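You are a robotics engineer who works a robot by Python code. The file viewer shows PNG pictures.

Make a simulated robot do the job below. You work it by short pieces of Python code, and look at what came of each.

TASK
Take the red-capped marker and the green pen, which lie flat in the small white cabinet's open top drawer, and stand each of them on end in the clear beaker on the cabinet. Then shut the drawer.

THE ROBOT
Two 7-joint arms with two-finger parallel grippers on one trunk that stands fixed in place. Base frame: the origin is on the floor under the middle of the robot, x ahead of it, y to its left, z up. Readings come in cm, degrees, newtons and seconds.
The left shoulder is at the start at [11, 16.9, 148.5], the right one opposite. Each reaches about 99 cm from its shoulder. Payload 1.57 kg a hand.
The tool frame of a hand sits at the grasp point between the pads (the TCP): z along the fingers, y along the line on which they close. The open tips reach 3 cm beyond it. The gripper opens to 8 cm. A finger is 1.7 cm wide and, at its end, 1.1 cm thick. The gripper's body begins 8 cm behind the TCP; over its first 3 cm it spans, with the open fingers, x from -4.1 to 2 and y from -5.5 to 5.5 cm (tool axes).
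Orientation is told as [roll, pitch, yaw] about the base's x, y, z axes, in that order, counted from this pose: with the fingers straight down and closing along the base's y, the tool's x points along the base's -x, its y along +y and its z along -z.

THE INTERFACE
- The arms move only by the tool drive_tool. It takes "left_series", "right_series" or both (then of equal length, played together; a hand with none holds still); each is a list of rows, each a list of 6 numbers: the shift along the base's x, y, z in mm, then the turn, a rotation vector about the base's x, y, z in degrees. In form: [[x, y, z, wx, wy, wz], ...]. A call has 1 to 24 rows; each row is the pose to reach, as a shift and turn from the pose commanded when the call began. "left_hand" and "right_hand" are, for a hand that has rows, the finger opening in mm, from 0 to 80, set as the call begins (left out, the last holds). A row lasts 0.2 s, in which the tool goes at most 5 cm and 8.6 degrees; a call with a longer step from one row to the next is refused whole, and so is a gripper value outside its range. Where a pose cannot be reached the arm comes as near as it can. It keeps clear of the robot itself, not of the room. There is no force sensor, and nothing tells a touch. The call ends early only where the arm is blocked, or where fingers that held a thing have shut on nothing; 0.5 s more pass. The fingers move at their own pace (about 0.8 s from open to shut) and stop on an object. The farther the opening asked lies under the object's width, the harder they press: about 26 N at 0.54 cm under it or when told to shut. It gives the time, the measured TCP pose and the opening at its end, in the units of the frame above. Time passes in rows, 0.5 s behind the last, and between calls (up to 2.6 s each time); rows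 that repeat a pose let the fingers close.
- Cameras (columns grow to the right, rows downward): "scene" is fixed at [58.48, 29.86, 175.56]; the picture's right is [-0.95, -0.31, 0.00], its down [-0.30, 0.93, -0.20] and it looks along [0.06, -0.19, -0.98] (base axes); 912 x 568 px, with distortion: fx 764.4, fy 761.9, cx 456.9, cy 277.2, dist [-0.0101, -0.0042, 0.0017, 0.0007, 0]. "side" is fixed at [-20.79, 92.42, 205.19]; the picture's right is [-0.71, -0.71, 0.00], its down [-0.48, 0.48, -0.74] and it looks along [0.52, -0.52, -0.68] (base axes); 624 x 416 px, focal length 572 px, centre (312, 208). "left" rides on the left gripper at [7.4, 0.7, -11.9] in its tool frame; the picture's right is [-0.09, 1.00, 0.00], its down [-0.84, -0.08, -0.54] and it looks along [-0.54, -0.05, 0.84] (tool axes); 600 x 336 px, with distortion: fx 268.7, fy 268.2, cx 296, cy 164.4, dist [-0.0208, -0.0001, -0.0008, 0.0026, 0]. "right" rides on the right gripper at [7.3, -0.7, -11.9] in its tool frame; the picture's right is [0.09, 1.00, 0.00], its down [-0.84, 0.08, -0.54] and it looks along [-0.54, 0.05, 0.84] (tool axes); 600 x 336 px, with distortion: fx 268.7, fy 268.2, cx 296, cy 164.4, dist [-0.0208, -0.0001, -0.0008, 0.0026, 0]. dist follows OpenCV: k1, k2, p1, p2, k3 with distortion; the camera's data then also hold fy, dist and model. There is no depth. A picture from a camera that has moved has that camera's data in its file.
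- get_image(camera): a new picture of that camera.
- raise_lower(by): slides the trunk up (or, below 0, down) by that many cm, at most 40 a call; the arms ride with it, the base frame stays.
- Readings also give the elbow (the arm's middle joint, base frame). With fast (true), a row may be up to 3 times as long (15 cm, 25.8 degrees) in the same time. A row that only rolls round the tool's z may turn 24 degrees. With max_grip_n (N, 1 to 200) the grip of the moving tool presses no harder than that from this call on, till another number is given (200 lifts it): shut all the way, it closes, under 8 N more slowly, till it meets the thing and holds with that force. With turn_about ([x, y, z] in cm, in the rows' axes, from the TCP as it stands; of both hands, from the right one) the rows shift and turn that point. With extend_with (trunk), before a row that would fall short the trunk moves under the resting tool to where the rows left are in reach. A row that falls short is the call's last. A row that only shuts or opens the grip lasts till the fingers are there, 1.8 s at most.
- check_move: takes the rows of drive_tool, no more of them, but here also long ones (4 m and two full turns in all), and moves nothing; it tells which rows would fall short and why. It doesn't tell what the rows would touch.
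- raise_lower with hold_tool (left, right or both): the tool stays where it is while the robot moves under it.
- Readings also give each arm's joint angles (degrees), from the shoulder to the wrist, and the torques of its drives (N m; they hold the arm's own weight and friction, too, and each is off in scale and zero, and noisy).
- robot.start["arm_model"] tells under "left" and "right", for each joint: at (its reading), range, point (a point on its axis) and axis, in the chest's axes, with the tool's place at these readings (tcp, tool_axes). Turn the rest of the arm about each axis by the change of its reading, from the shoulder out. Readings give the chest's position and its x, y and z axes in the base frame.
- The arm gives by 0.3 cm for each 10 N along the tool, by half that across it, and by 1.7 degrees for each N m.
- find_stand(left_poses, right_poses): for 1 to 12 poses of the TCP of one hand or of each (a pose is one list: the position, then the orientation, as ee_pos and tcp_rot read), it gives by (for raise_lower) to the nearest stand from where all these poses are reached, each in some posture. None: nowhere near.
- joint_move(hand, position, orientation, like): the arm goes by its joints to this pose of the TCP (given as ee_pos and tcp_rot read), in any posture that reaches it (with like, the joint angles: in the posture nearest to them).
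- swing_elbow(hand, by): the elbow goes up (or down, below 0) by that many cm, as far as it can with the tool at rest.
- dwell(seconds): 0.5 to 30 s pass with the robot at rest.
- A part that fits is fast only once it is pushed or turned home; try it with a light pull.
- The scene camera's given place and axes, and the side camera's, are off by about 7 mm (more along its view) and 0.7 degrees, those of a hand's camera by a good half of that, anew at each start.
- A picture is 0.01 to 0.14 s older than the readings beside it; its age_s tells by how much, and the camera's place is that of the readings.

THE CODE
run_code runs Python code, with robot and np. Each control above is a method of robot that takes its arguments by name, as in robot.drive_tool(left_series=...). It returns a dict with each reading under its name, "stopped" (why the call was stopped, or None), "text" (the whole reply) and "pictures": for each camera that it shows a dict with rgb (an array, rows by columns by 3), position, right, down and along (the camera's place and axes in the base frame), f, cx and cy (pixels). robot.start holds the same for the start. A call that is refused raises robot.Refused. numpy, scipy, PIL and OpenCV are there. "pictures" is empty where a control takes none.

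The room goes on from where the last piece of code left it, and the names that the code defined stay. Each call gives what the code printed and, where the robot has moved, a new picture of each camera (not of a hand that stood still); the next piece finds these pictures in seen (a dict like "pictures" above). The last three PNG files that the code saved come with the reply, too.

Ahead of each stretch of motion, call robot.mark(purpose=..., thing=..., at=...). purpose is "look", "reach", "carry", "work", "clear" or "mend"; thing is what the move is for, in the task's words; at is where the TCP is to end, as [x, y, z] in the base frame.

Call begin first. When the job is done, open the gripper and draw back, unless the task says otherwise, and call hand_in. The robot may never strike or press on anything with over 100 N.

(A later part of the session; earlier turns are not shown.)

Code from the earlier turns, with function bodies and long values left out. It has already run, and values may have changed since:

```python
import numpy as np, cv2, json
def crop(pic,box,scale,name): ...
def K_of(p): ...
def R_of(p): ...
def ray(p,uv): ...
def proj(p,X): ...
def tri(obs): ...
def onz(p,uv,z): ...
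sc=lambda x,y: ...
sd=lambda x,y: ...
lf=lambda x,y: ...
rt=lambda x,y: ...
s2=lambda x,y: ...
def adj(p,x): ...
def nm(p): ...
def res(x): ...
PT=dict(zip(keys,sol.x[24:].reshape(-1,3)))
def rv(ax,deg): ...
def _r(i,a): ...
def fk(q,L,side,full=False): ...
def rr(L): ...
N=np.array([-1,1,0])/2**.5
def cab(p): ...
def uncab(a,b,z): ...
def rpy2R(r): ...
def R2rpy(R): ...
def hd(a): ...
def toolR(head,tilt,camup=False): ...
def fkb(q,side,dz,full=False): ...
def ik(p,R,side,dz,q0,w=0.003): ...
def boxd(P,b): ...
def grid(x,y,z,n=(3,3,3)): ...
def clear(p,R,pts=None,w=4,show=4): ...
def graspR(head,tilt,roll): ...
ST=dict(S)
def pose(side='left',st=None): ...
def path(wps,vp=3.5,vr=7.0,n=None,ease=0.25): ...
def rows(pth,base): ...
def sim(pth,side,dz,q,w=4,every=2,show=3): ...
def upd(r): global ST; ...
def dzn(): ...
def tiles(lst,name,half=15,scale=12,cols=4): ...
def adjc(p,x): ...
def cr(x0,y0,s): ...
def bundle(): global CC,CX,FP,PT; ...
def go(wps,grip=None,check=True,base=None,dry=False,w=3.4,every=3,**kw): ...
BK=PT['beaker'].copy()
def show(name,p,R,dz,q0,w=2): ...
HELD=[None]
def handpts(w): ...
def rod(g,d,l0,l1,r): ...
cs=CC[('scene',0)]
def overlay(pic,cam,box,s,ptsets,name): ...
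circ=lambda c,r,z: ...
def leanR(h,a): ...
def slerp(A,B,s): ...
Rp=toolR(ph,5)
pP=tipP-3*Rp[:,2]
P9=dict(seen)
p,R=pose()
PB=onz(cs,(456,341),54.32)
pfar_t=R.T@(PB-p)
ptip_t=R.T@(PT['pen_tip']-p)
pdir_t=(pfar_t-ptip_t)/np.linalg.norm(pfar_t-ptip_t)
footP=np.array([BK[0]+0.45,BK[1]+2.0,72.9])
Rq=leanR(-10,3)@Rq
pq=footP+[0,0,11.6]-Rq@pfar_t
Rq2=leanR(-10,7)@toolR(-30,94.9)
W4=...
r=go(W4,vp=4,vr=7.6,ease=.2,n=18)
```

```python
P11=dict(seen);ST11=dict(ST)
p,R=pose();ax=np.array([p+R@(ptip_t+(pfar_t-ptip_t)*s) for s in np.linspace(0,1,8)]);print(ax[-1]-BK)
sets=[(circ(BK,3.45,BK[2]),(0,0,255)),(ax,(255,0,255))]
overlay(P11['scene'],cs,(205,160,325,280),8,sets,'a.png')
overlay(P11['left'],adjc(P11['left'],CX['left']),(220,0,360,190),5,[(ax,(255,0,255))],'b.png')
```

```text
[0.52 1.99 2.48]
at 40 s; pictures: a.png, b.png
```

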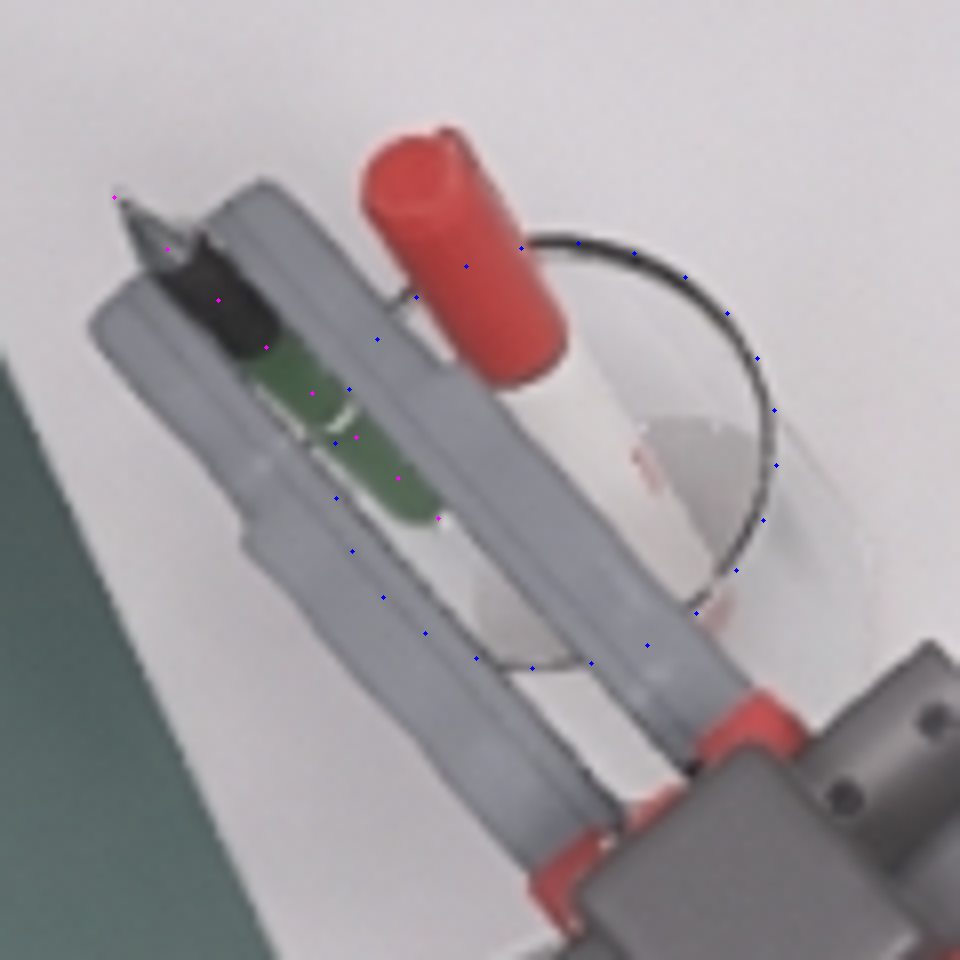

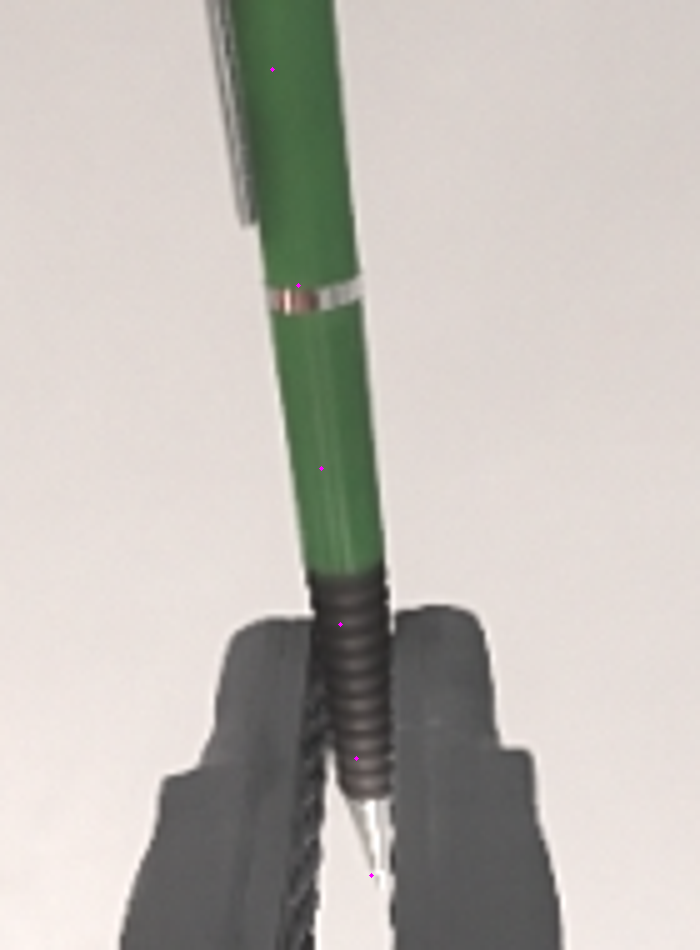

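```python
pfar_t[1]=0.25
footP=np.array([BK[0]+0.35,BK[1]+1.9,72.85])
Rq2=leanR(-10,7)@toolR(-30,94.9);pq2=footP-Rq2@pfar_t
Rm=slerp(R,Rq2,.85)
W5=[(footP+[0,0,2]-Rm@pfar_t,Rm),(pq2,Rq2,2.0)]
HELD[0]=None
sim(path([pose()]+W5,vp=2.2),'left',dzn(),ST['left_joint angles'],.9,2,6)
r=go(W5,vp=2.2)
p,R=pose();print('foot',p+R@pfar_t-[BK[0],BK[1],0])
```

```text
0 [87.  13.7 94. ] [ 41.  20. -21.  10.  55. -13. -69.] 0.0 [(6.9, 'fing', 'marker'), (9.5, 'cam', 'beaker'), (11.0, 'fing', 'beaker'), (11.7, 'arm', 'hood'), (11.7, 'body', 'beaker'), (12.0, 'body', 'marker')]
2 [87.2 13.5 89.7] [ 38.  19. -19.   9.  61. -13. -75.] 0.0 [(2.6, 'fing', 'marker'), (6.8, 'fing', 'beaker'), (8.5, 'body', 'beaker'), (9.2, 'cam', 'beaker'), (10.4, 'body', 'marker'), (10.5, 'wrist', 'beaker')]
4 [87.3 13.4 86.3] [ 35.  19. -16.   8.  67. -13. -81.] 0.0 [(0.5, 'fing', 'marker'), (3.3, 'fing', 'beaker'), (6.3, 'body', 'beaker'), (8.9, 'wrist', 'beaker'), (9.3, 'cam', 'beaker'), (9.4, 'cam', 'top')]
6 [87.4 13.3 84.2] [ 32.  19. -14.   7.  73. -13. -86.] 0.0 [(0.4, 'fing', 'marker'), (1.2, 'fing', 'beaker'), (5.6, 'body', 'beaker'), (8.3, 'wrist', 'beaker'), (8.6, 'cam', 'top'), (9.0, 'cam', 'sideL')]
7 [87.5 13.3 83.8] [ 32.  19. -14.   7.  74. -13. -87.] 0.0 [(0.4, 'fing', 'marker'), (0.8, 'fing', 'beaker'), (5.5, 'body', 'beaker'), (8.2, 'wrist', 'beaker'), (8.5, 'cam', 'top'), (8.7, 'cam', 'sideL')]
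rows 8 max step 2.21 0.85
every row is in reach
time: 42.6
left_ee_pos: [87.31, 13.39, 83.83]
left_tcp_rot: [-54.1, -87.0, 24.5]
left_gripper_width: 0.85
left_joint angles: [30.1, 18.8, -12.9, 7.9, 72.3, -12.7, -84.1]
left_joint torques: [-0.63, 14.62, -2.82, 2.82, 0.97, -0.11, 0.02]
left_elbow: [46.24, 24.45, 85.04]
right_ee_pos: [63.85, -23.21, 81.08]
right_tcp_rot: [0.0, 0.1, 0.0]
right_gripper_width: 7.99
right_joint angles: [61.6, 28.8, -36.8, 7.2, -3.9, -39.3, 10.3]
right_joint torques: [-0.07, 8.62, -0.77, 3.47, 0.01, -0.03, 0.03]
right_elbow: [44.24, -26.95, 103.47]
left joints allow a turn about the tool's z of: [90.0, -320.0]
trunk travel left (down, up): [-47.9, 41.1]
chest position: [0.34, -0.04, 108.23]
chest axes: [[1.0, 0.0, -0.0032], [0.0, 1.0, 0.0001], [0.0032, -0.0001, 1.0]]
aim [87.46 13.33 83.81] [-54.88 -87.08  24.98] stopped None
foot [ 0.18  1.97 72.87]
at 43 s; pictures: scene, left, side
```

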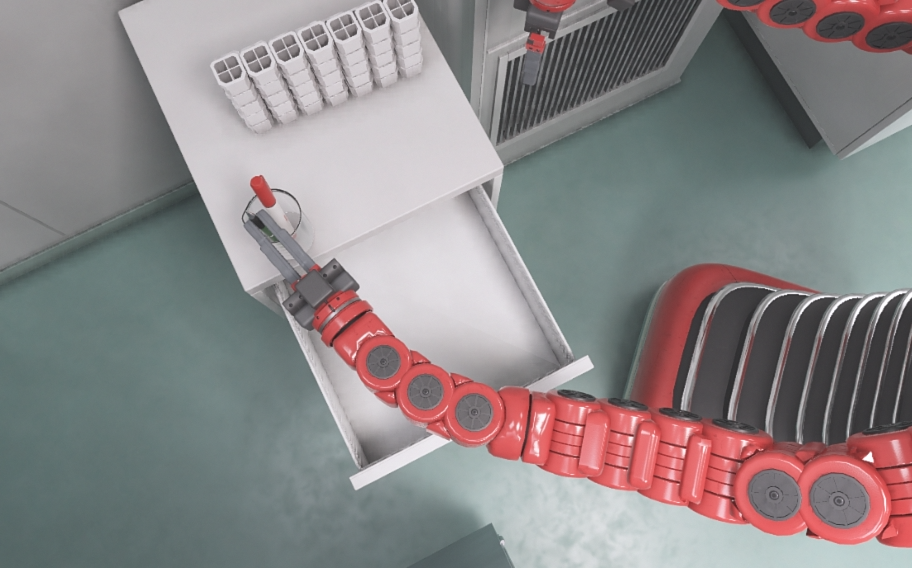

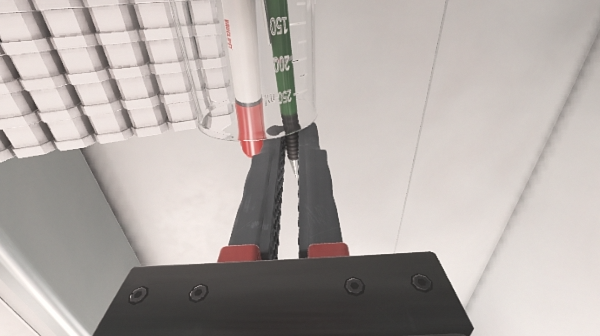

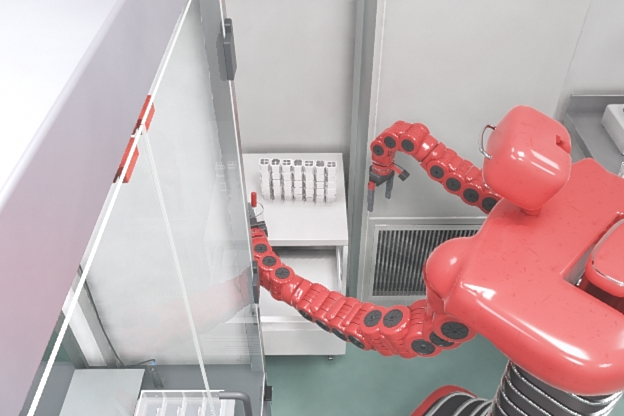

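```python
P12=dict(seen);ST12=dict(ST)
p,R=pose();ax=np.array([p+R@(ptip_t+(pfar_t-ptip_t)*s) for s in np.linspace(0,1,8)])
sets=[(circ(BK,3.45,BK[2]),(0,0,255)),(circ(BK,3.45,72.5),(0,160,0)),(ax,(255,0,255))]
overlay(P12['scene'],cs,(205,160,325,280),8,sets,'a.png')
overlay(P12['left'],adjc(P12['left'],CX['left']),(160,0,360,190),5,sets,'b.png')
overlay(P9['scene'],cs,(205,160,325,280),8,sets,'c.png')
```

```text
at 43 s; pictures: a.png, b.png, c.png
```

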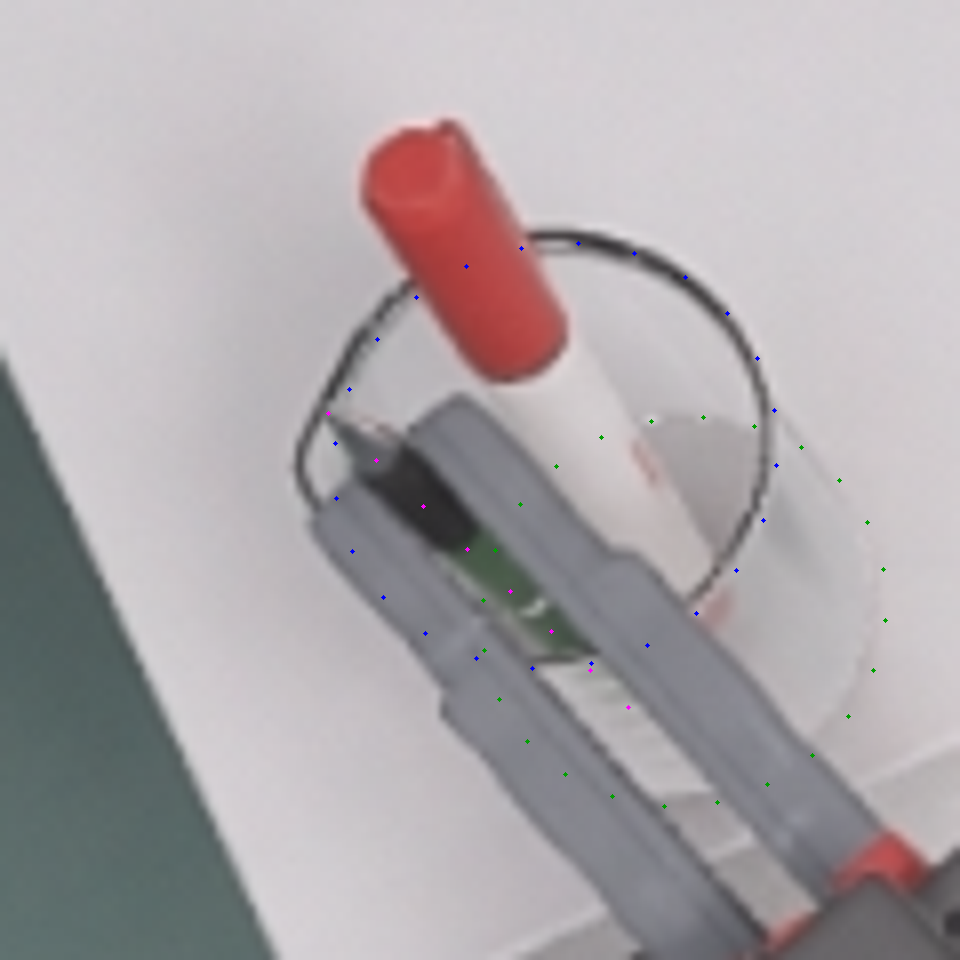

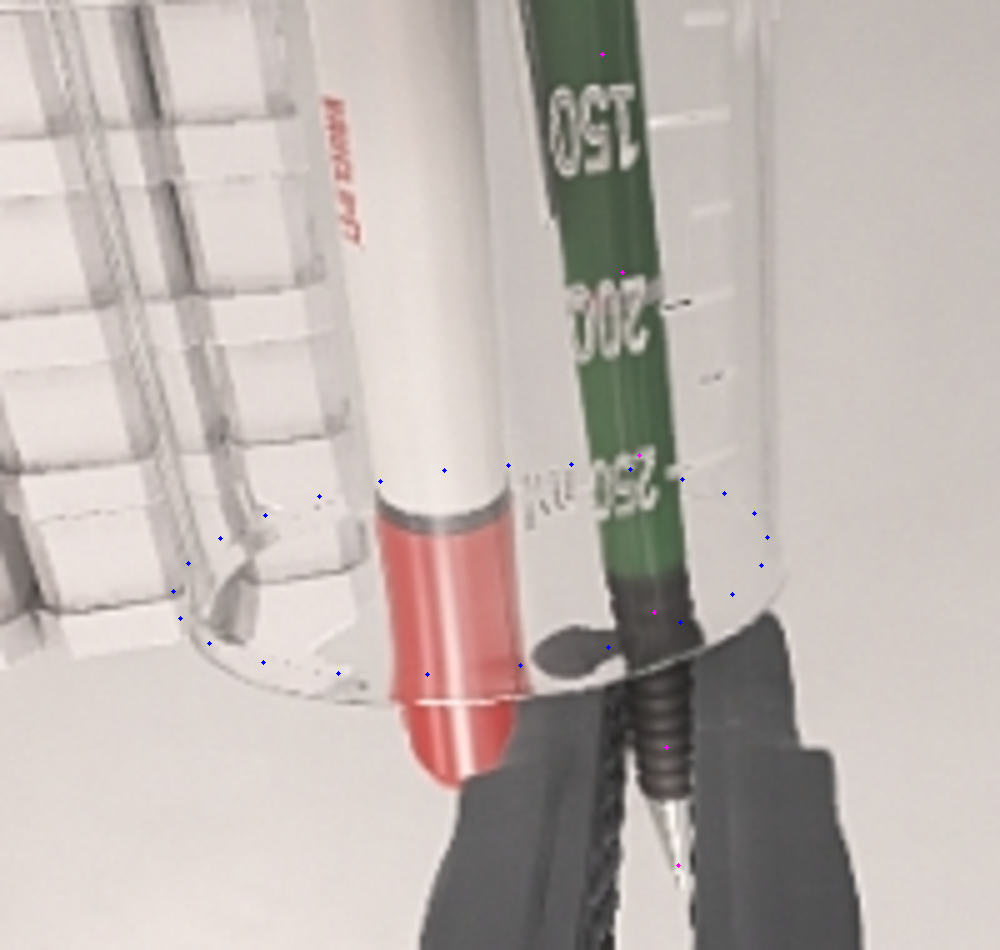

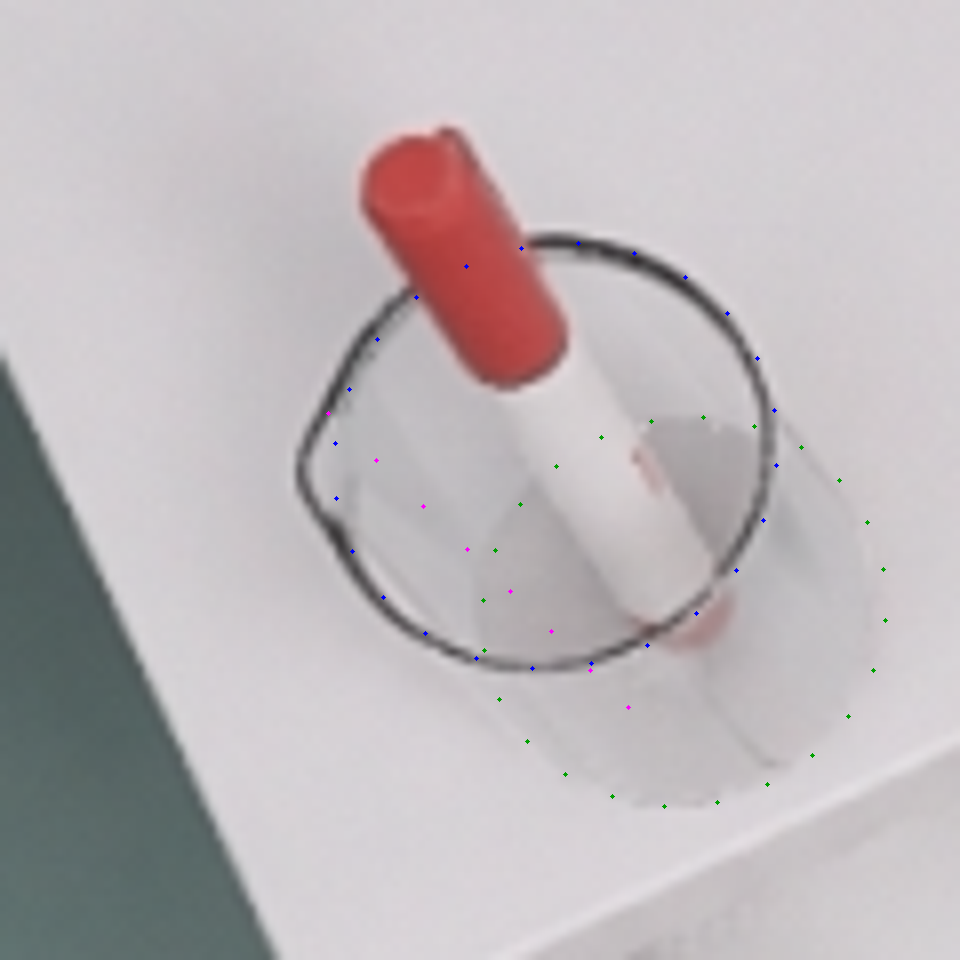

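```python
robot.mark(purpose='clear',thing='green pen',at=[float(x) for x in p.round(1)])
r=upd(robot.drive_tool(left_series=[[0]*6],left_hand=22))
P13=None
```

```text
time: 43.1
left_ee_pos: [87.36, 13.29, 83.97]
left_tcp_rot: [-53.9, -87.0, 24.1]
left_gripper_width: 2.22
left_joint angles: [30.3, 18.8, -13.1, 8.0, 71.8, -12.7, -83.7]
left_joint torques: [0.22, 15.54, -2.87, 4.18, 0.98, 0.09, 0.05]
left_elbow: [46.13, 24.31, 84.62]
right_ee_pos: [63.85, -23.22, 81.08]
right_tcp_rot: [0.0, 0.1, 0.0]
right_gripper_width: 7.99
right_joint angles: [61.6, 28.8, -36.8, 7.2, -3.9, -39.3, 10.3]
right_joint torques: [-0.22, 8.49, -0.69, 3.03, 0.02, -0.04, 0.05]
right_elbow: [44.24, -26.95, 103.47]
left joints allow a turn about the tool's z of: [90.0, -320.0]
trunk travel left (down, up): [-47.9, 41.1]
chest position: [0.35, -0.05, 108.22]
chest axes: [[1.0, 0.0, -0.0033], [0.0, 1.0, 0.0002], [0.0033, -0.0002, 1.0]]
at 43 s; pictures: scene, left, side
```

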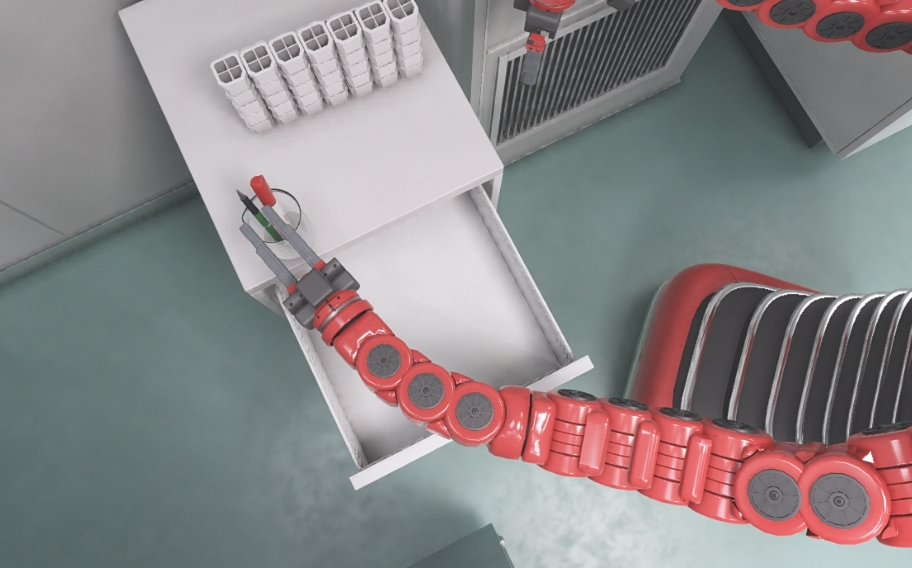

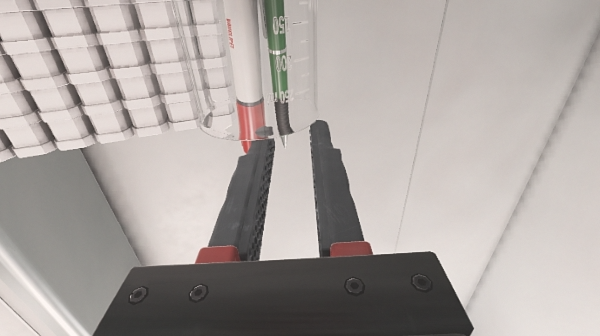

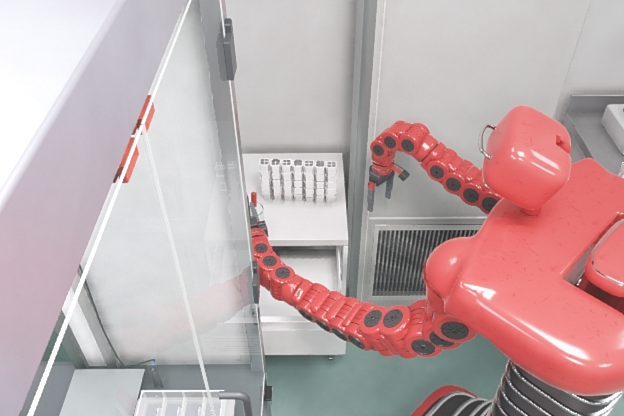

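```python
P13=dict(seen);ST13=dict(ST)
ct=np.array([-0.8,0,3.0])
def cp(a,b,z,t,h=-45):
    R=toolR(h,t);return (uncab(a,b,z)-R@ct,R)
p,R=pose()
for up in (13,16):
    dz=dzn()+up;b0=(p+[0,0,up],R);print('up',up,dz)
    A=15.5
    W6=[cp(24,16,85,48,-38),cp(17,32,73.5,6),cp(A,32.8,65,4)]
    pth=path([b0]+W6,vp=4,vr=7.6,ease=.2);rows(pth,b0);q=sim(pth,'left',dz,ST['left_joint angles'],2.2,1,3)
    W7=[cp(A,28,65,8),cp(A,1.2,65,42)]
    pth=path([W6[-1]]+W7,vp=1.8,ease=.2);rows(pth,W6[-1]);q=sim(pth,'left',dz,q,2.2,4,5)
```

```text
up 13 -18.580000000000013
rows 17 max step 3.88 8.74
0 [86.  13.9 96.3] [ 34.  17. -15.  10.  60. -14. -76.] 0.0 [(9.1, 'fing', 'marker'), (11.8, 'arm', 'hood'), (12.6, 'cam', 'beaker')]
1 [83.9 14.8 95.3] [ 37.  16. -17.  12.  48. -17. -67.] 0.0 [(8.7, 'fing', 'marker'), (11.1, 'arm', 'hood'), (12.1, 'fing', 'beaker')]
2 [81.2 16.  94. ] [ 38.  14. -17.  16.  38. -20. -61.] 0.0 [(9.3, 'fing', 'marker'), (9.8, 'arm', 'hood'), (10.9, 'fing', 'beaker')]
3 [77.9 17.4 92.4] [ 38.  12. -17.  19.  32. -25. -57.] 0.0 [(8.1, 'arm', 'hood'), (10.7, 'fing', 'beaker'), (11.4, 'fing', 'marker')]
4 [74.8 18.7 90.7] [ 38.  11. -16.  21.  28. -28. -55.] 0.0 [(7.0, 'arm', 'hood'), (11.8, 'fing', 'beaker'), (12.8, 'wrist', 'hood')]
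5 [71.8 19.9 89.1] [ 37.  10. -15.  23.  25. -32. -54.] 0.0 [(5.9, 'arm', 'hood'), (10.8, 'wrist', 'hood'), (13.7, 'fing', 'beaker')]
6 [68.9 21.1 87.4] [ 36.  10. -14.  25.  23. -35. -53.] 0.0 [(5.1, 'arm', 'hood'), (9.3, 'wrist', 'hood'), (13.7, 'cam', 'hood')]
7 [66.  22.2 85.8] [ 34.   9. -12.  27.  20. -38. -53.] 0.0 [(4.8, 'arm', 'hood'), (8.5, 'wrist', 'hood'), (11.1, 'cam', 'hood')]
8 [63.  23.4 84.3] [ 26.  10.   0.  27.  38. -39. -42.] 0.0 [(4.3, 'arm', 'hood'), (8.0, 'wrist', 'hood'), (8.6, 'cam', 'hood')]
9 [60.  24.6 82.9] [ 19.  10.  12.  28.  54. -39. -35.] 0.0 [(4.0, 'arm', 'hood'), (6.5, 'cam', 'hood'), (7.9, 'wrist', 'hood')]
10 [57.2 25.7 81.4] [ 13.  10.  20.  27.  63. -39. -31.] 0.0 [(4.4, 'arm', 'hood'), (4.9, 'cam', 'hood'), (8.2, 'wrist', 'hood')]
11 [54.7 26.6 79.7] [  8.   9.  25.  27.  68. -39. -30.] 0.0 [(4.0, 'cam', 'hood'), (5.1, 'arm', 'hood'), (7.5, 'fing', 'front')]
12 [52.9 27.1 77.7] [  5.   8.  27.  27.  68. -39. -30.] 0.0 [(3.7, 'cam', 'hood'), (5.8, 'fing', 'front'), (6.0, 'arm', 'hood')]
13 [51.8 27.2 75.1] [  3.   7.  27.  27.  65. -39. -31.] 0.0 [(3.8, 'fing', 'front'), (3.9, 'cam', 'hood'), (6.8, 'arm', 'hood')]
14 [51.1 27.1 72.2] [  1.   6.  27.  26.  61. -37. -33.] 0.0 [(2.5, 'fing', 'front'), (4.2, 'cam', 'hood'), (7.4, 'arm', 'hood')]
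15 [50.8 26.8 69.7] [ -0.   5.  26.  25.  58. -36. -34.] 0.0 [(2.5, 'fing', 'front'), (4.5, 'cam', 'hood'), (7.9, 'arm', 'hood')]
16 [50.7 26.6 67.9] [ -2.   5.  25.  25.  55. -35. -35.] 0.0 [(2.5, 'fing', 'front'), (4.7, 'cam', 'hood'), (6.5, 'body', 'front')]
rows 20 max step 1.75 2.56
0 [51.2 26.2 67.9] [ -3.   5.  25.  25.  55. -35. -35.] 0.0 [(1.8, 'fing', 'front'), (5.0, 'cam', 'hood'), (6.3, 'body', 'front'), (8.5, 'arm', 'hood'), (8.9, 'wrist', 'front')]
4 [55.1 22.2 67.8] [ -7.   6.  23.  23.  52. -34. -35.] 0.0 [(-0.3, 'fing', 'front'), (5.4, 'body', 'front'), (8.1, 'wrist', 'front'), (8.7, 'cam', 'hood'), (9.1, 'fing', 'sideR')]
8 [60.1 17.3 67.6] [-11.   7.  19.  21.  48. -31. -37.] 0.0 [(6.0, 'fing', 'front'), (6.1, 'cam', 'front'), (6.2, 'body', 'front'), (7.9, 'wrist', 'front'), (9.0, 'fing', 'sideR')]
12 [65.  12.3 67.3] [-13.   9.  15.  18.  46. -26. -42.] 0.0 [(3.5, 'cam', 'front'), (8.9, 'fing', 'sideR'), (8.9, 'wrist', 'front'), (9.9, 'body', 'front'), (10.4, 'fing', 'floor')]
16 [69.8  7.5 66.9] [-12.  11.  11.  14.  46. -22. -52.] 0.0 [(5.3, 'cam', 'front'), (6.3, 'fing', 'top'), (8.8, 'fing', 'sideR'), (9.0, 'body', 'top'), (9.7, 'body', 'sideR')]
19 [71.9  5.4 66.7] [-11.  13.   8.  11.  47. -19. -58.] 0.0 [(3.8, 'fing', 'top'), (6.8, 'body', 'top'), (7.8, 'cam', 'front'), (8.8, 'fing', 'sideR'), (9.3, 'body', 'sideR')]
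up 16 -15.580000000000013
rows 17 max step 3.99 8.97
0 [86.  13.9 99.1] [ 34.  17. -15.  10.  61. -14. -77.] 0.0 [(11.8, 'arm', 'hood'), (11.8, 'fing', 'marker'), (14.1, 'cam', 'beaker')]
1 [84.1 14.7 97.8] [ 36.  16. -16.  12.  50. -16. -69.] 0.0 [(10.8, 'fing', 'marker'), (11.2, 'arm', 'hood'), (14.6, 'fing', 'beaker')]
2 [81.5 15.9 96. ] [ 38.  14. -17.  15.  40. -20. -64.] 0.0 [(9.9, 'arm', 'hood'), (10.5, 'fing', 'marker'), (12.9, 'fing', 'beaker')]
3 [78.3 17.2 93.9] [ 38.  12. -17.  18.  34. -23. -60.] 0.0 [(8.3, 'arm', 'hood'), (11.7, 'fing', 'marker'), (11.8, 'fing', 'beaker')]
4 [75.3 18.5 91.9] [ 38.  11. -16.  20.  30. -27. -58.] 0.0 [(7.1, 'arm', 'hood'), (12.1, 'fing', 'beaker'), (13.1, 'wrist', 'hood')]
5 [72.3 19.7 89.9] [ 38.  10. -15.  22.  27. -30. -57.] 0.0 [(6.0, 'arm', 'hood'), (11.1, 'wrist', 'hood'), (13.6, 'fing', 'beaker')]
6 [69.4 20.8 88. ] [ 37.   9. -14.  24.  24. -33. -56.] 0.0 [(5.3, 'arm', 'hood'), (9.5, 'wrist', 'hood'), (14.3, 'cam', 'hood')]
7 [66.6 22.  86.1] [ 35.   9. -12.  25.  21. -36. -56.] 0.0 [(4.9, 'arm', 'hood'), (8.6, 'wrist', 'hood'), (11.6, 'cam', 'hood')]
8 [63.6 23.1 84.4] [ 32.   9. -10.  27.  18. -39. -55.] 0.0 [(5.0, 'arm', 'hood'), (8.1, 'wrist', 'hood'), (9.1, 'cam', 'hood')]
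9 [60.5 24.4 82.9] [ 23.   9.   4.  27.  39. -39. -43.] 0.0 [(4.7, 'arm', 'hood'), (6.9, 'cam', 'hood'), (8.0, 'wrist', 'hood')]
10 [57.6 25.6 81.4] [ 16.   9.  14.  27.  51. -39. -37.] 0.0 [(4.9, 'arm', 'hood'), (5.1, 'cam', 'hood'), (8.2, 'wrist', 'hood')]
11 [55.  26.5 79.8] [ 11.   8.  20.  27.  57. -39. -35.] 0.0 [(4.0, 'cam', 'hood'), (5.5, 'arm', 'hood'), (7.6, 'fing', 'front')]
12 [53.  27.1 77.8] [  7.   7.  23.  27.  58. -39. -34.] 0.0 [(3.7, 'cam', 'hood'), (6.0, 'fing', 'front'), (6.4, 'arm', 'hood')]
13 [51.8 27.2 75.3] [  5.   6.  23.  26.  54. -38. -35.] 0.0 [(3.9, 'cam', 'hood'), (3.9, 'fing', 'front'), (7.2, 'arm', 'hood')]
14 [51.2 27.1 72.3] [  3.   5.  22.  26.  51. -37. -37.] 0.0 [(2.5, 'fing', 'front'), (4.1, 'cam', 'hood'), (7.8, 'arm', 'hood')]
15 [50.8 26.8 69.7] [  1.   5.  21.  25.  48. -36. -38.] 0.0 [(2.5, 'fing', 'front'), (4.4, 'cam', 'hood'), (8.2, 'body', 'front')]
16 [50.7 26.6 67.9] [ -1.   4.  21.  24.  45. -35. -40.] 0.0 [(2.5, 'fing', 'front'), (4.7, 'cam', 'hood'), (6.5, 'body', 'front')]
rows 20 max step 1.75 2.56
0 [51.2 26.2 67.9] [ -1.   5.  21.  24.  45. -35. -39.] 0.0 [(1.8, 'fing', 'front'), (5.0, 'cam', 'hood'), (6.3, 'body', 'front'), (8.9, 'arm', 'hood'), (8.9, 'wrist', 'front')]
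4 [55.1 22.2 67.8] [ -5.   6.  18.  22.  43. -33. -39.] 0.0 [(-0.3, 'fing', 'front'), (5.4, 'body', 'front'), (8.1, 'wrist', 'front'), (8.7, 'cam', 'hood'), (9.1, 'fing', 'sideR')]
8 [60.1 17.3 67.6] [ -8.   7.  15.  20.  40. -30. -42.] 0.0 [(6.0, 'fing', 'front'), (6.1, 'cam', 'front'), (6.2, 'body', 'front'), (7.9, 'wrist', 'front'), (9.0, 'fing', 'sideR')]
12 [65.  12.3 67.3] [ -9.   9.  11.  16.  40. -25. -47.] 0.0 [(3.5, 'cam', 'front'), (8.9, 'fing', 'sideR'), (8.9, 'wrist', 'front'), (9.9, 'body', 'front'), (10.4, 'fing', 'floor')]
16 [69.8  7.5 66.9] [ -7.  12.   7.  11.  42. -20. -58.] 0.0 [(5.3, 'cam', 'front'), (6.3, 'fing', 'top'), (8.8, 'fing', 'sideR'), (9.0, 'body', 'top'), (9.7, 'body', 'sideR')]
19 [71.9  5.4 66.7] [ -5.  14.   4.   8.  45. -17. -66.] 0.0 [(3.8, 'fing', 'top'), (6.8, 'body', 'top'), (7.8, 'cam', 'front'), (8.8, 'fing', 'sideR'), (9.3, 'body', 'sideR')]
at 43 s; pictures: none, as the robot has not moved
```

```python
p,R=pose()
robot.mark(purpose='clear',thing='green pen',at=[float(x) for x in (p+[0,0,15]).round(1)])
r=upd(robot.raise_lower(by=15))
A=15.0
W6=[cp(22.5,15,84,42,-39),cp(16,31.5,73.8,5),cp(A,32.8,65,3)]
go(W6,dry=True,w=2.2,every=1,vp=4,vr=7.2,ease=.2,n=19)
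```

```text
time: 45.8
left_ee_pos: [87.29, 13.28, 98.85]
left_tcp_rot: [-54.2, -86.9, 24.4]
left_gripper_width: 2.22
left_joint angles: [31.8, 18.9, -14.0, 7.7, 71.5, -12.6, -84.4]
left_joint torques: [-0.43, 14.95, -2.74, 3.64, 0.97, -0.01, 0.05]
left_elbow: [46.33, 24.73, 99.72]
right_ee_pos: [63.97, -23.32, 95.98]
right_tcp_rot: [0.0, 0.1, 0.0]
right_gripper_width: 7.99
right_joint angles: [61.4, 28.7, -36.7, 7.3, -4.1, -39.4, 10.2]
right_joint torques: [0.24, 8.66, -0.88, 3.34, -0.05, -0.03, 0.03]
right_elbow: [44.48, -26.68, 118.39]
trunk travel left (down, up): [-62.9, 26.1]
chest position: [0.51, -0.09, 123.01]
chest axes: [[1.0, 0.0, -0.0035], [0.0, 1.0, 0.0002], [0.0035, -0.0002, 1.0]]
rows 19 max step 3.48 7.59
0 [86.2 13.6 98.1] [ 36.  18. -16.   9.  61. -14. -78.] 0.0 [(10.8, 'fing', 'marker'), (11.9, 'arm', 'hood'), (13.3, 'cam', 'beaker'), (15.1, 'fing', 'beaker')]
1 [84.6 14.  97.1] [ 39.  16. -19.  11.  48. -15. -70.] 0.0 [(9.9, 'fing', 'marker'), (11.6, 'arm', 'hood'), (13.9, 'fing', 'beaker'), (14.9, 'cam', 'beaker')]
2 [82.6 14.7 95.7] [ 41.  15. -20.  13.  37. -18. -64.] 0.0 [(9.4, 'fing', 'marker'), (11.1, 'arm', 'hood'), (12.3, 'fing', 'beaker'), (17.1, 'cam', 'beaker')]
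3 [80.  15.5 94. ] [ 42.  13. -21.  16.  28. -22. -60.] 0.0 [(9.8, 'fing', 'marker'), (10.2, 'arm', 'hood'), (10.9, 'fing', 'beaker'), (17.9, 'wrist', 'hood')]
4 [77.3 16.3 92.3] [ 42.  11. -22.  18.  21. -25. -59.] 0.0 [(9.4, 'arm', 'hood'), (10.4, 'fing', 'beaker'), (11.4, 'fing', 'marker'), (16.1, 'wrist', 'hood')]
5 [74.7 17.2 90.6] [ 41.  10. -22.  20.  16. -29. -58.] 0.0 [(8.9, 'arm', 'hood'), (11.1, 'fing', 'beaker'), (13.3, 'fing', 'marker'), (14.5, 'wrist', 'hood')]
6 [72.1 18.1 88.9] [ 39.  10. -21.  22.  11. -32. -58.] 0.0 [(8.4, 'arm', 'hood'), (12.5, 'fing', 'beaker'), (13.1, 'wrist', 'hood'), (15.6, 'fing', 'marker')]
7 [69.5 19.  87.3] [ 37.   9. -20.  24.   7. -35. -58.] 0.0 [(8.2, 'arm', 'hood'), (12.2, 'wrist', 'hood'), (14.3, 'fing', 'beaker'), (15.7, 'cam', 'hood')]
8 [66.9 19.9 85.7] [ 35.   9. -19.  25.   3. -37. -59.] 0.0 [(8.1, 'arm', 'hood'), (11.5, 'wrist', 'hood'), (13.4, 'cam', 'hood'), (16.8, 'fing', 'beaker')]
9 [64.2 21.  84.2] [ 37.   9. -26.  26. -18. -39. -69.] 0.0 [(8.7, 'arm', 'hood'), (11.1, 'wrist', 'hood'), (11.3, 'cam', 'hood'), (15.2, 'fing', 'front')]
10 [61.2 22.3 82.9] [ 40.   8. -32.  26. -40. -39. -79.] 0.0 [(9.1, 'cam', 'hood'), (9.4, 'arm', 'hood'), (10.7, 'wrist', 'hood'), (12.2, 'fing', 'front')]
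11 [58.3 23.6 81.7] [ 39.   8. -35.  26. -53. -39. -85.] 0.0 [(7.2, 'cam', 'hood'), (9.7, 'arm', 'hood'), (9.8, 'fing', 'front'), (10.5, 'wrist', 'hood')]
12 [55.6 24.8 80.4] [ 37.   7. -35.  26. -61. -39. -89.] 0.0 [(5.8, 'cam', 'hood'), (8.2, 'fing', 'front'), (9.7, 'arm', 'hood'), (10.4, 'wrist', 'hood')]
13 [53.4 25.7 78.8] [ 35.   7. -34.  26. -64. -39. -91.] 0.0 [(5.1, 'cam', 'hood'), (6.8, 'fing', 'front'), (9.7, 'arm', 'hood'), (10.4, 'wrist', 'hood')]
14 [52.  26.1 76.9] [ 34.   6. -33.  26. -65. -38. -91.] 0.0 [(5.0, 'cam', 'hood'), (5.0, 'fing', 'front'), (10.0, 'arm', 'hood'), (10.7, 'wrist', 'hood')]
15 [51.2 26.2 74.4] [ 35.   5. -32.  26. -63. -37. -91.] 0.0 [(3.0, 'fing', 'front'), (5.1, 'cam', 'hood'), (10.2, 'arm', 'hood'), (10.9, 'wrist', 'hood')]
16 [50.7 26.2 71.7] [ 36.   4. -31.  25. -60. -36. -89.] 0.0 [(2.2, 'fing', 'front'), (5.2, 'cam', 'hood'), (10.0, 'body', 'front'), (10.1, 'arm', 'hood')]
17 [50.4 26.2 69.5] [ 38.   4. -29.  24. -57. -35. -88.] 0.0 [(2.4, 'fing', 'front'), (5.2, 'cam', 'hood'), (7.9, 'body', 'front'), (10.0, 'fing', 'sideR')]
18 [50.4 26.3 68. ] [ 39.   4. -29.  23. -55. -34. -87.] 0.0 [(2.5, 'fing', 'front'), (5.3, 'cam', 'hood'), (6.4, 'body', 'front'), (9.0, 'wrist', 'front')]
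every row is in reach
at 46 s; pictures: scene, right, left, side
```

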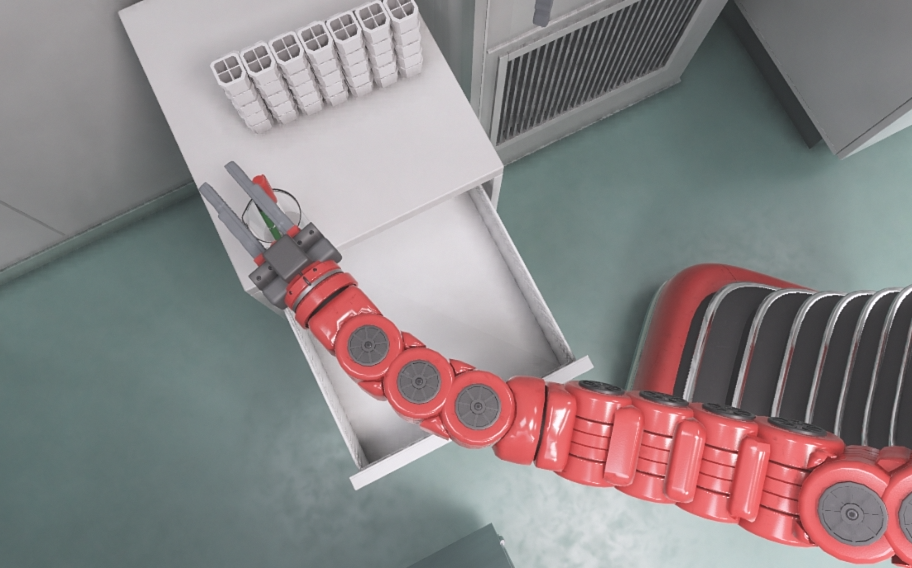

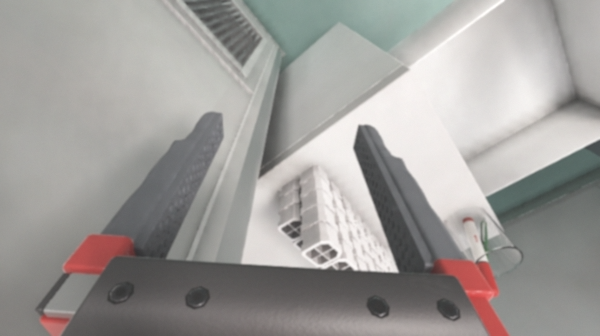

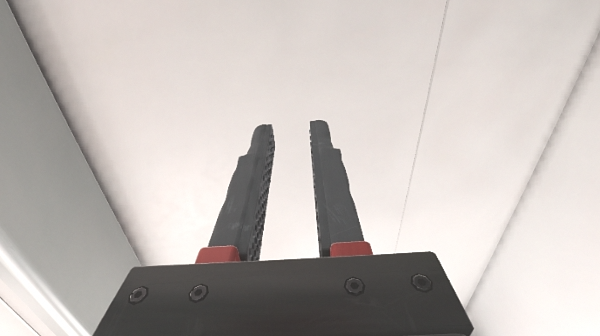

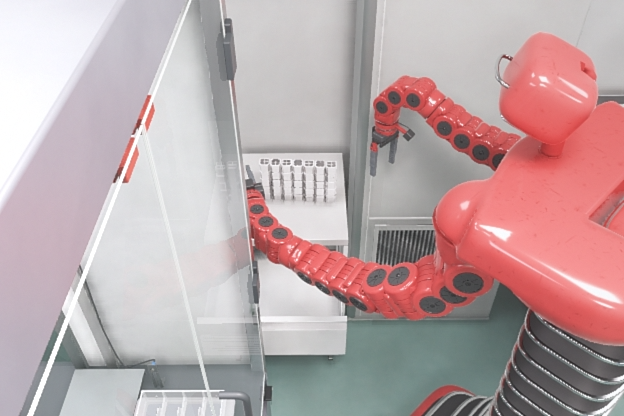

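```python
robot.mark(purpose='reach',thing='drawer',at=[float(x) for x in W6[-1][0].round(1)])
r=go(W6,vp=4,vr=7.2,ease=.2,n=19)
```

```text
rows 19 max step 3.48 7.59
every row is in reach
time: 50.7
left_ee_pos: [50.29, 26.36, 68.32]
left_tcp_rot: [-0.1, -3.3, -44.9]
left_gripper_width: 2.22
left_joint angles: [-9.3, 3.6, 29.0, 23.0, 60.3, -33.0, -33.5]
left_joint torques: [-0.42, 9.31, 5.09, 2.42, 0.03, -0.01, -0.01]
left_elbow: [29.91, 31.26, 94.45]
right_ee_pos: [63.98, -23.32, 96.19]
right_tcp_rot: [0.0, 0.1, 0.0]
right_gripper_width: 7.99
right_joint angles: [61.2, 28.7, -36.6, 7.3, -4.1, -39.4, 10.1]
right_joint torques: [0.04, 8.58, -0.62, 3.71, 0.06, -0.05, 0.04]
right_elbow: [44.63, -26.49, 118.45]
left joints allow a turn about the tool's z of: [140.0, -220.0]
trunk travel left (down, up): [-62.9, 26.1]
chest position: [0.33, 0.02, 123.03]
chest axes: [[1.0, 0.0, -0.0027], [0.0, 1.0, 0.0], [0.0027, 0.0, 1.0]]
aim [50.37 26.25 67.95] [ -0.  -3. -45.] stopped None
at 51 s; pictures: scene, left, side
```

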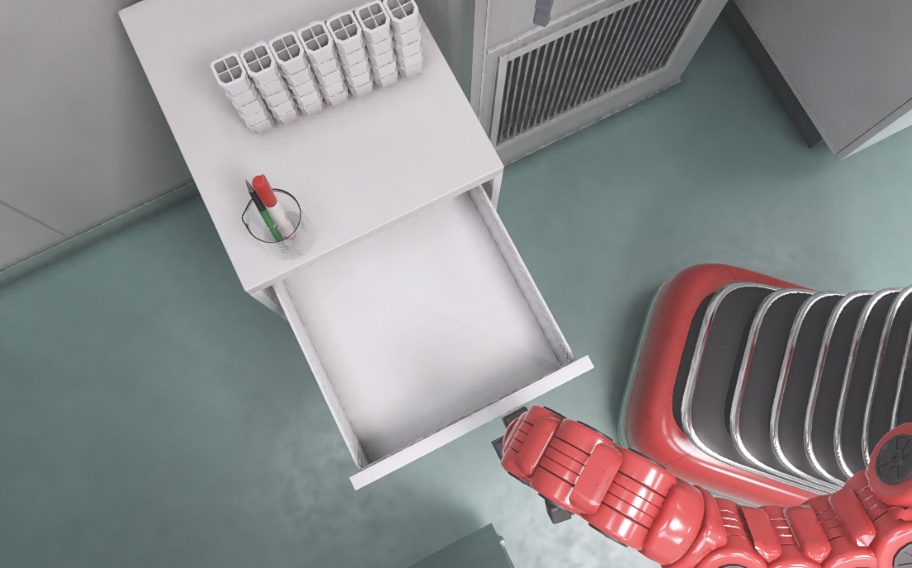

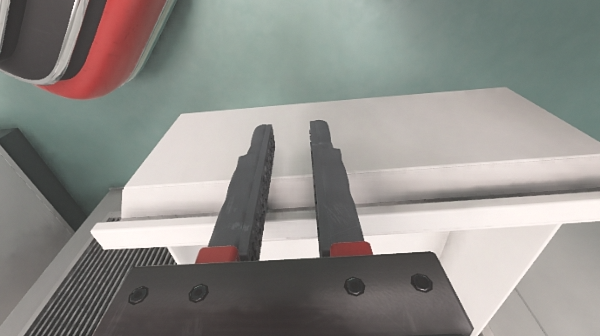

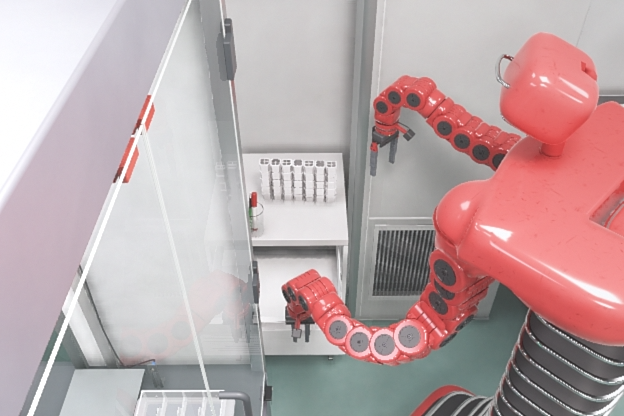

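```python
P14=dict(seen);ST14=dict(ST)
cl=adjc(P14['left'],CX['left'])
def onb(c,uv,b):
    o,v=ray(c,uv);return cab(o+v*((b-cab(o)[1])/(v@N)))
for uv in [(290,175),(290,211),(290,240),(290,103),(124,187),(92,231),(182,114),(506,87)]: print(uv,onb(cl,uv,30.3))
W7=[cp(A,31.0,63.0,6)+(1.3,),cp(A,27,62.8,10)+(1.3,),cp(A,1.2,62.8,46)]
go(W7,dry=True,w=2.2,every=3,vp=1.8,ease=.2,n=24)
```

```text
(290, 175) [14.57 30.3  65.  ]
(290, 211) [14.64 30.3  68.58]
(290, 240) [14.68 30.3  70.78]
(290, 103) [14.31 30.3  52.15]
(124, 187) [ 1.92 30.3  65.13]
(92, 231) [ 2.05 30.3  69.36]
(182, 114) [ 2.07 30.3  52.68]
(506, 87) [37.44 30.3  52.44]
rows 24 max step 1.75 2.65
0 [50.4 26.2 67.8] [ -9.   3.  29.  23.  60. -33. -34.] 0.0 [(2.4, 'fing', 'front'), (5.2, 'cam', 'hood'), (6.3, 'body', 'front'), (8.6, 'arm', 'hood')]
3 [51.5 25.1 65.9] [-11.   3.  27.  22.  57. -31. -36.] 0.0 [(0.8, 'fing', 'front'), (4.1, 'body', 'front'), (5.9, 'cam', 'hood'), (6.8, 'wrist', 'front')]
6 [54.1 22.6 65.6] [-14.   4.  25.  21.  55. -30. -36.] 0.0 [(-0.9, 'fing', 'front'), (3.3, 'body', 'front'), (5.9, 'wrist', 'front'), (8.1, 'cam', 'hood')]
9 [57.  19.6 65.4] [-16.   5.  23.  19.  53. -28. -38.] 0.0 [(2.0, 'fing', 'front'), (2.8, 'body', 'front'), (5.3, 'wrist', 'front'), (6.8, 'cam', 'front')]
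12 [60.2 16.5 65.1] [-16.   6.  20.  18.  53. -26. -42.] 0.0 [(3.1, 'cam', 'front'), (4.2, 'body', 'front'), (5.1, 'wrist', 'front'), (5.4, 'fing', 'front')]
15 [63.5 13.1 64.8] [-16.   8.  17.  16.  52. -23. -48.] 0.0 [(0.3, 'cam', 'front'), (5.7, 'wrist', 'front'), (7.0, 'body', 'front'), (8.0, 'fing', 'floor')]
18 [67.1  9.5 64.6] [-14.  10.  13.  13.  53. -20. -57.] 0.0 [(1.8, 'cam', 'front'), (7.3, 'wrist', 'front'), (7.9, 'fing', 'floor'), (8.0, 'body', 'sideR')]
21 [70.3  6.3 64.4] [-10.  13.   8.   9.  56. -17. -70.] 0.0 [(6.0, 'cam', 'front'), (6.7, 'fing', 'top'), (7.6, 'body', 'sideR'), (7.8, 'fing', 'floor')]
23 [71.5  5.1 64.3] [ -7.  14.   6.   7.  58. -15. -76.] 0.0 [(5.6, 'fing', 'top'), (6.8, 'body', 'top'), (7.5, 'body', 'sideR'), (7.6, 'cam', 'front')]
every row is in reach
at 51 s; pictures: scene, side
```

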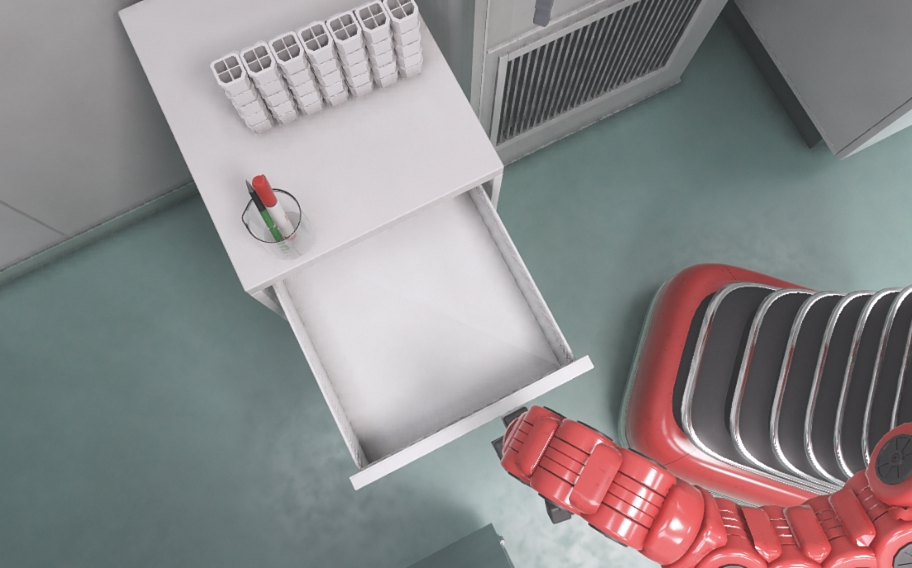

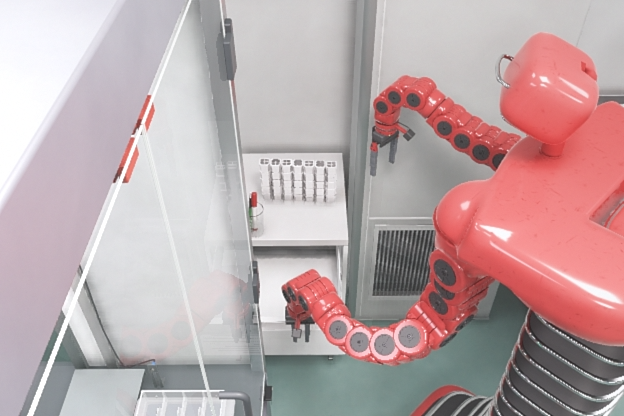

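```python
W7=[cp(A,31.0,63.4,6)+(1.3,),cp(A,27,63.2,10)+(1.3,),cp(A,1.4,63.2,45)]
robot.mark(purpose='work',thing='drawer',at=[float(x) for x in cp(A,0,63.2,45)[0].round(1)])
r=go(W7,vp=1.8,ease=.28,n=24)
p,R=pose();print(cab(p+R@ct))
```

```text
rows 24 max step 1.77 2.73
every row is in reach
time: 56.0
left_ee_pos: [71.48, 5.22, 64.37]
left_tcp_rot: [0.2, -44.4, -45.2]
left_gripper_width: 2.22
left_joint angles: [-10.8, 14.2, 7.5, 6.4, 57.8, -15.6, -74.5]
left_joint torques: [-1.4, 21.19, -0.11, 9.98, 1.47, 1.03, 0.0]
left_elbow: [40.93, 18.11, 90.65]
right_ee_pos: [63.98, -23.35, 96.18]
right_tcp_rot: [0.0, 0.1, 0.0]
right_gripper_width: 7.99
right_joint angles: [61.3, 28.7, -36.7, 7.4, -4.2, -39.4, 10.1]
right_joint torques: [0.43, 8.63, -0.89, 3.24, 0.0, -0.05, 0.02]
right_elbow: [44.63, -26.49, 118.45]
left joints allow a turn about the tool's z of: [90.0, -290.0]
trunk travel left (down, up): [-62.9, 26.1]
chest position: [0.54, -0.05, 122.98]
chest axes: [[1.0, -0.0001, -0.0032], [0.0001, 1.0, 0.0003], [0.0032, -0.0003, 1.0]]
aim [71.34  5.27 64.76] [  0. -45. -45.] stopped None
[15.06  1.28 62.79]
at 56 s; pictures: scene, left, side
```

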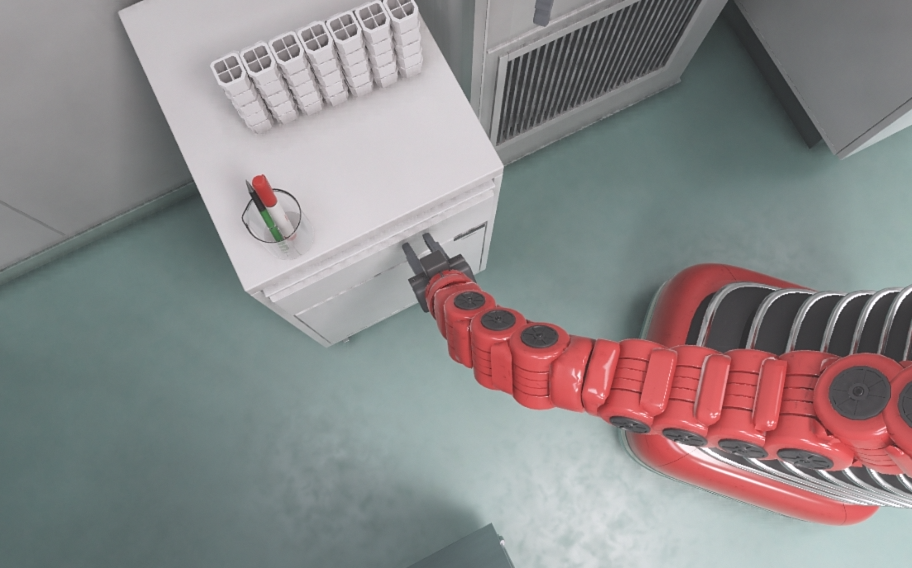

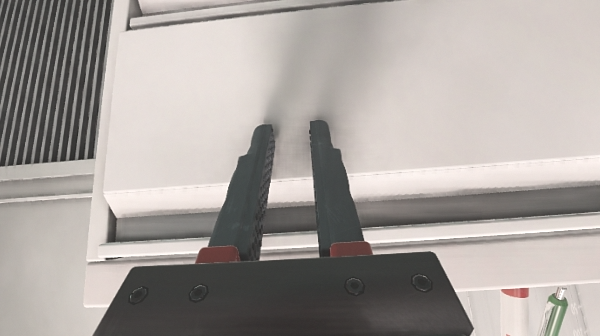

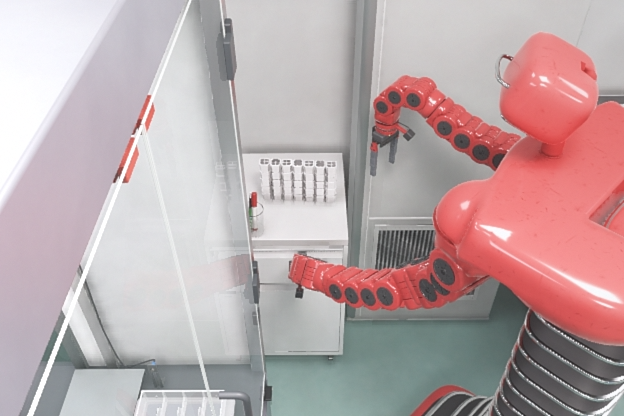

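```python
P15=dict(seen);ST15=dict(ST)
cl=adjc(P15['left'],CX['left'])
def rect(b): return np.array([uncab(a,b,z) for a in (1.75,37.6) for z in (69.1,65.05,52.4)])
sets=[(rect(1.28),(255,0,0)),(rect(0),(0,0,255))]
overlay(P15['scene'],cs,(235,255,345,355),10,sets,'a.png')
overlay(P15['scene'],cs,(420,155,520,280),8,sets,'b.png')
overlay(P15['left'],cl,(60,0,280,320),3,sets,'c.png')
```

```text
at 56 s; pictures: a.png, b.png, c.png
```

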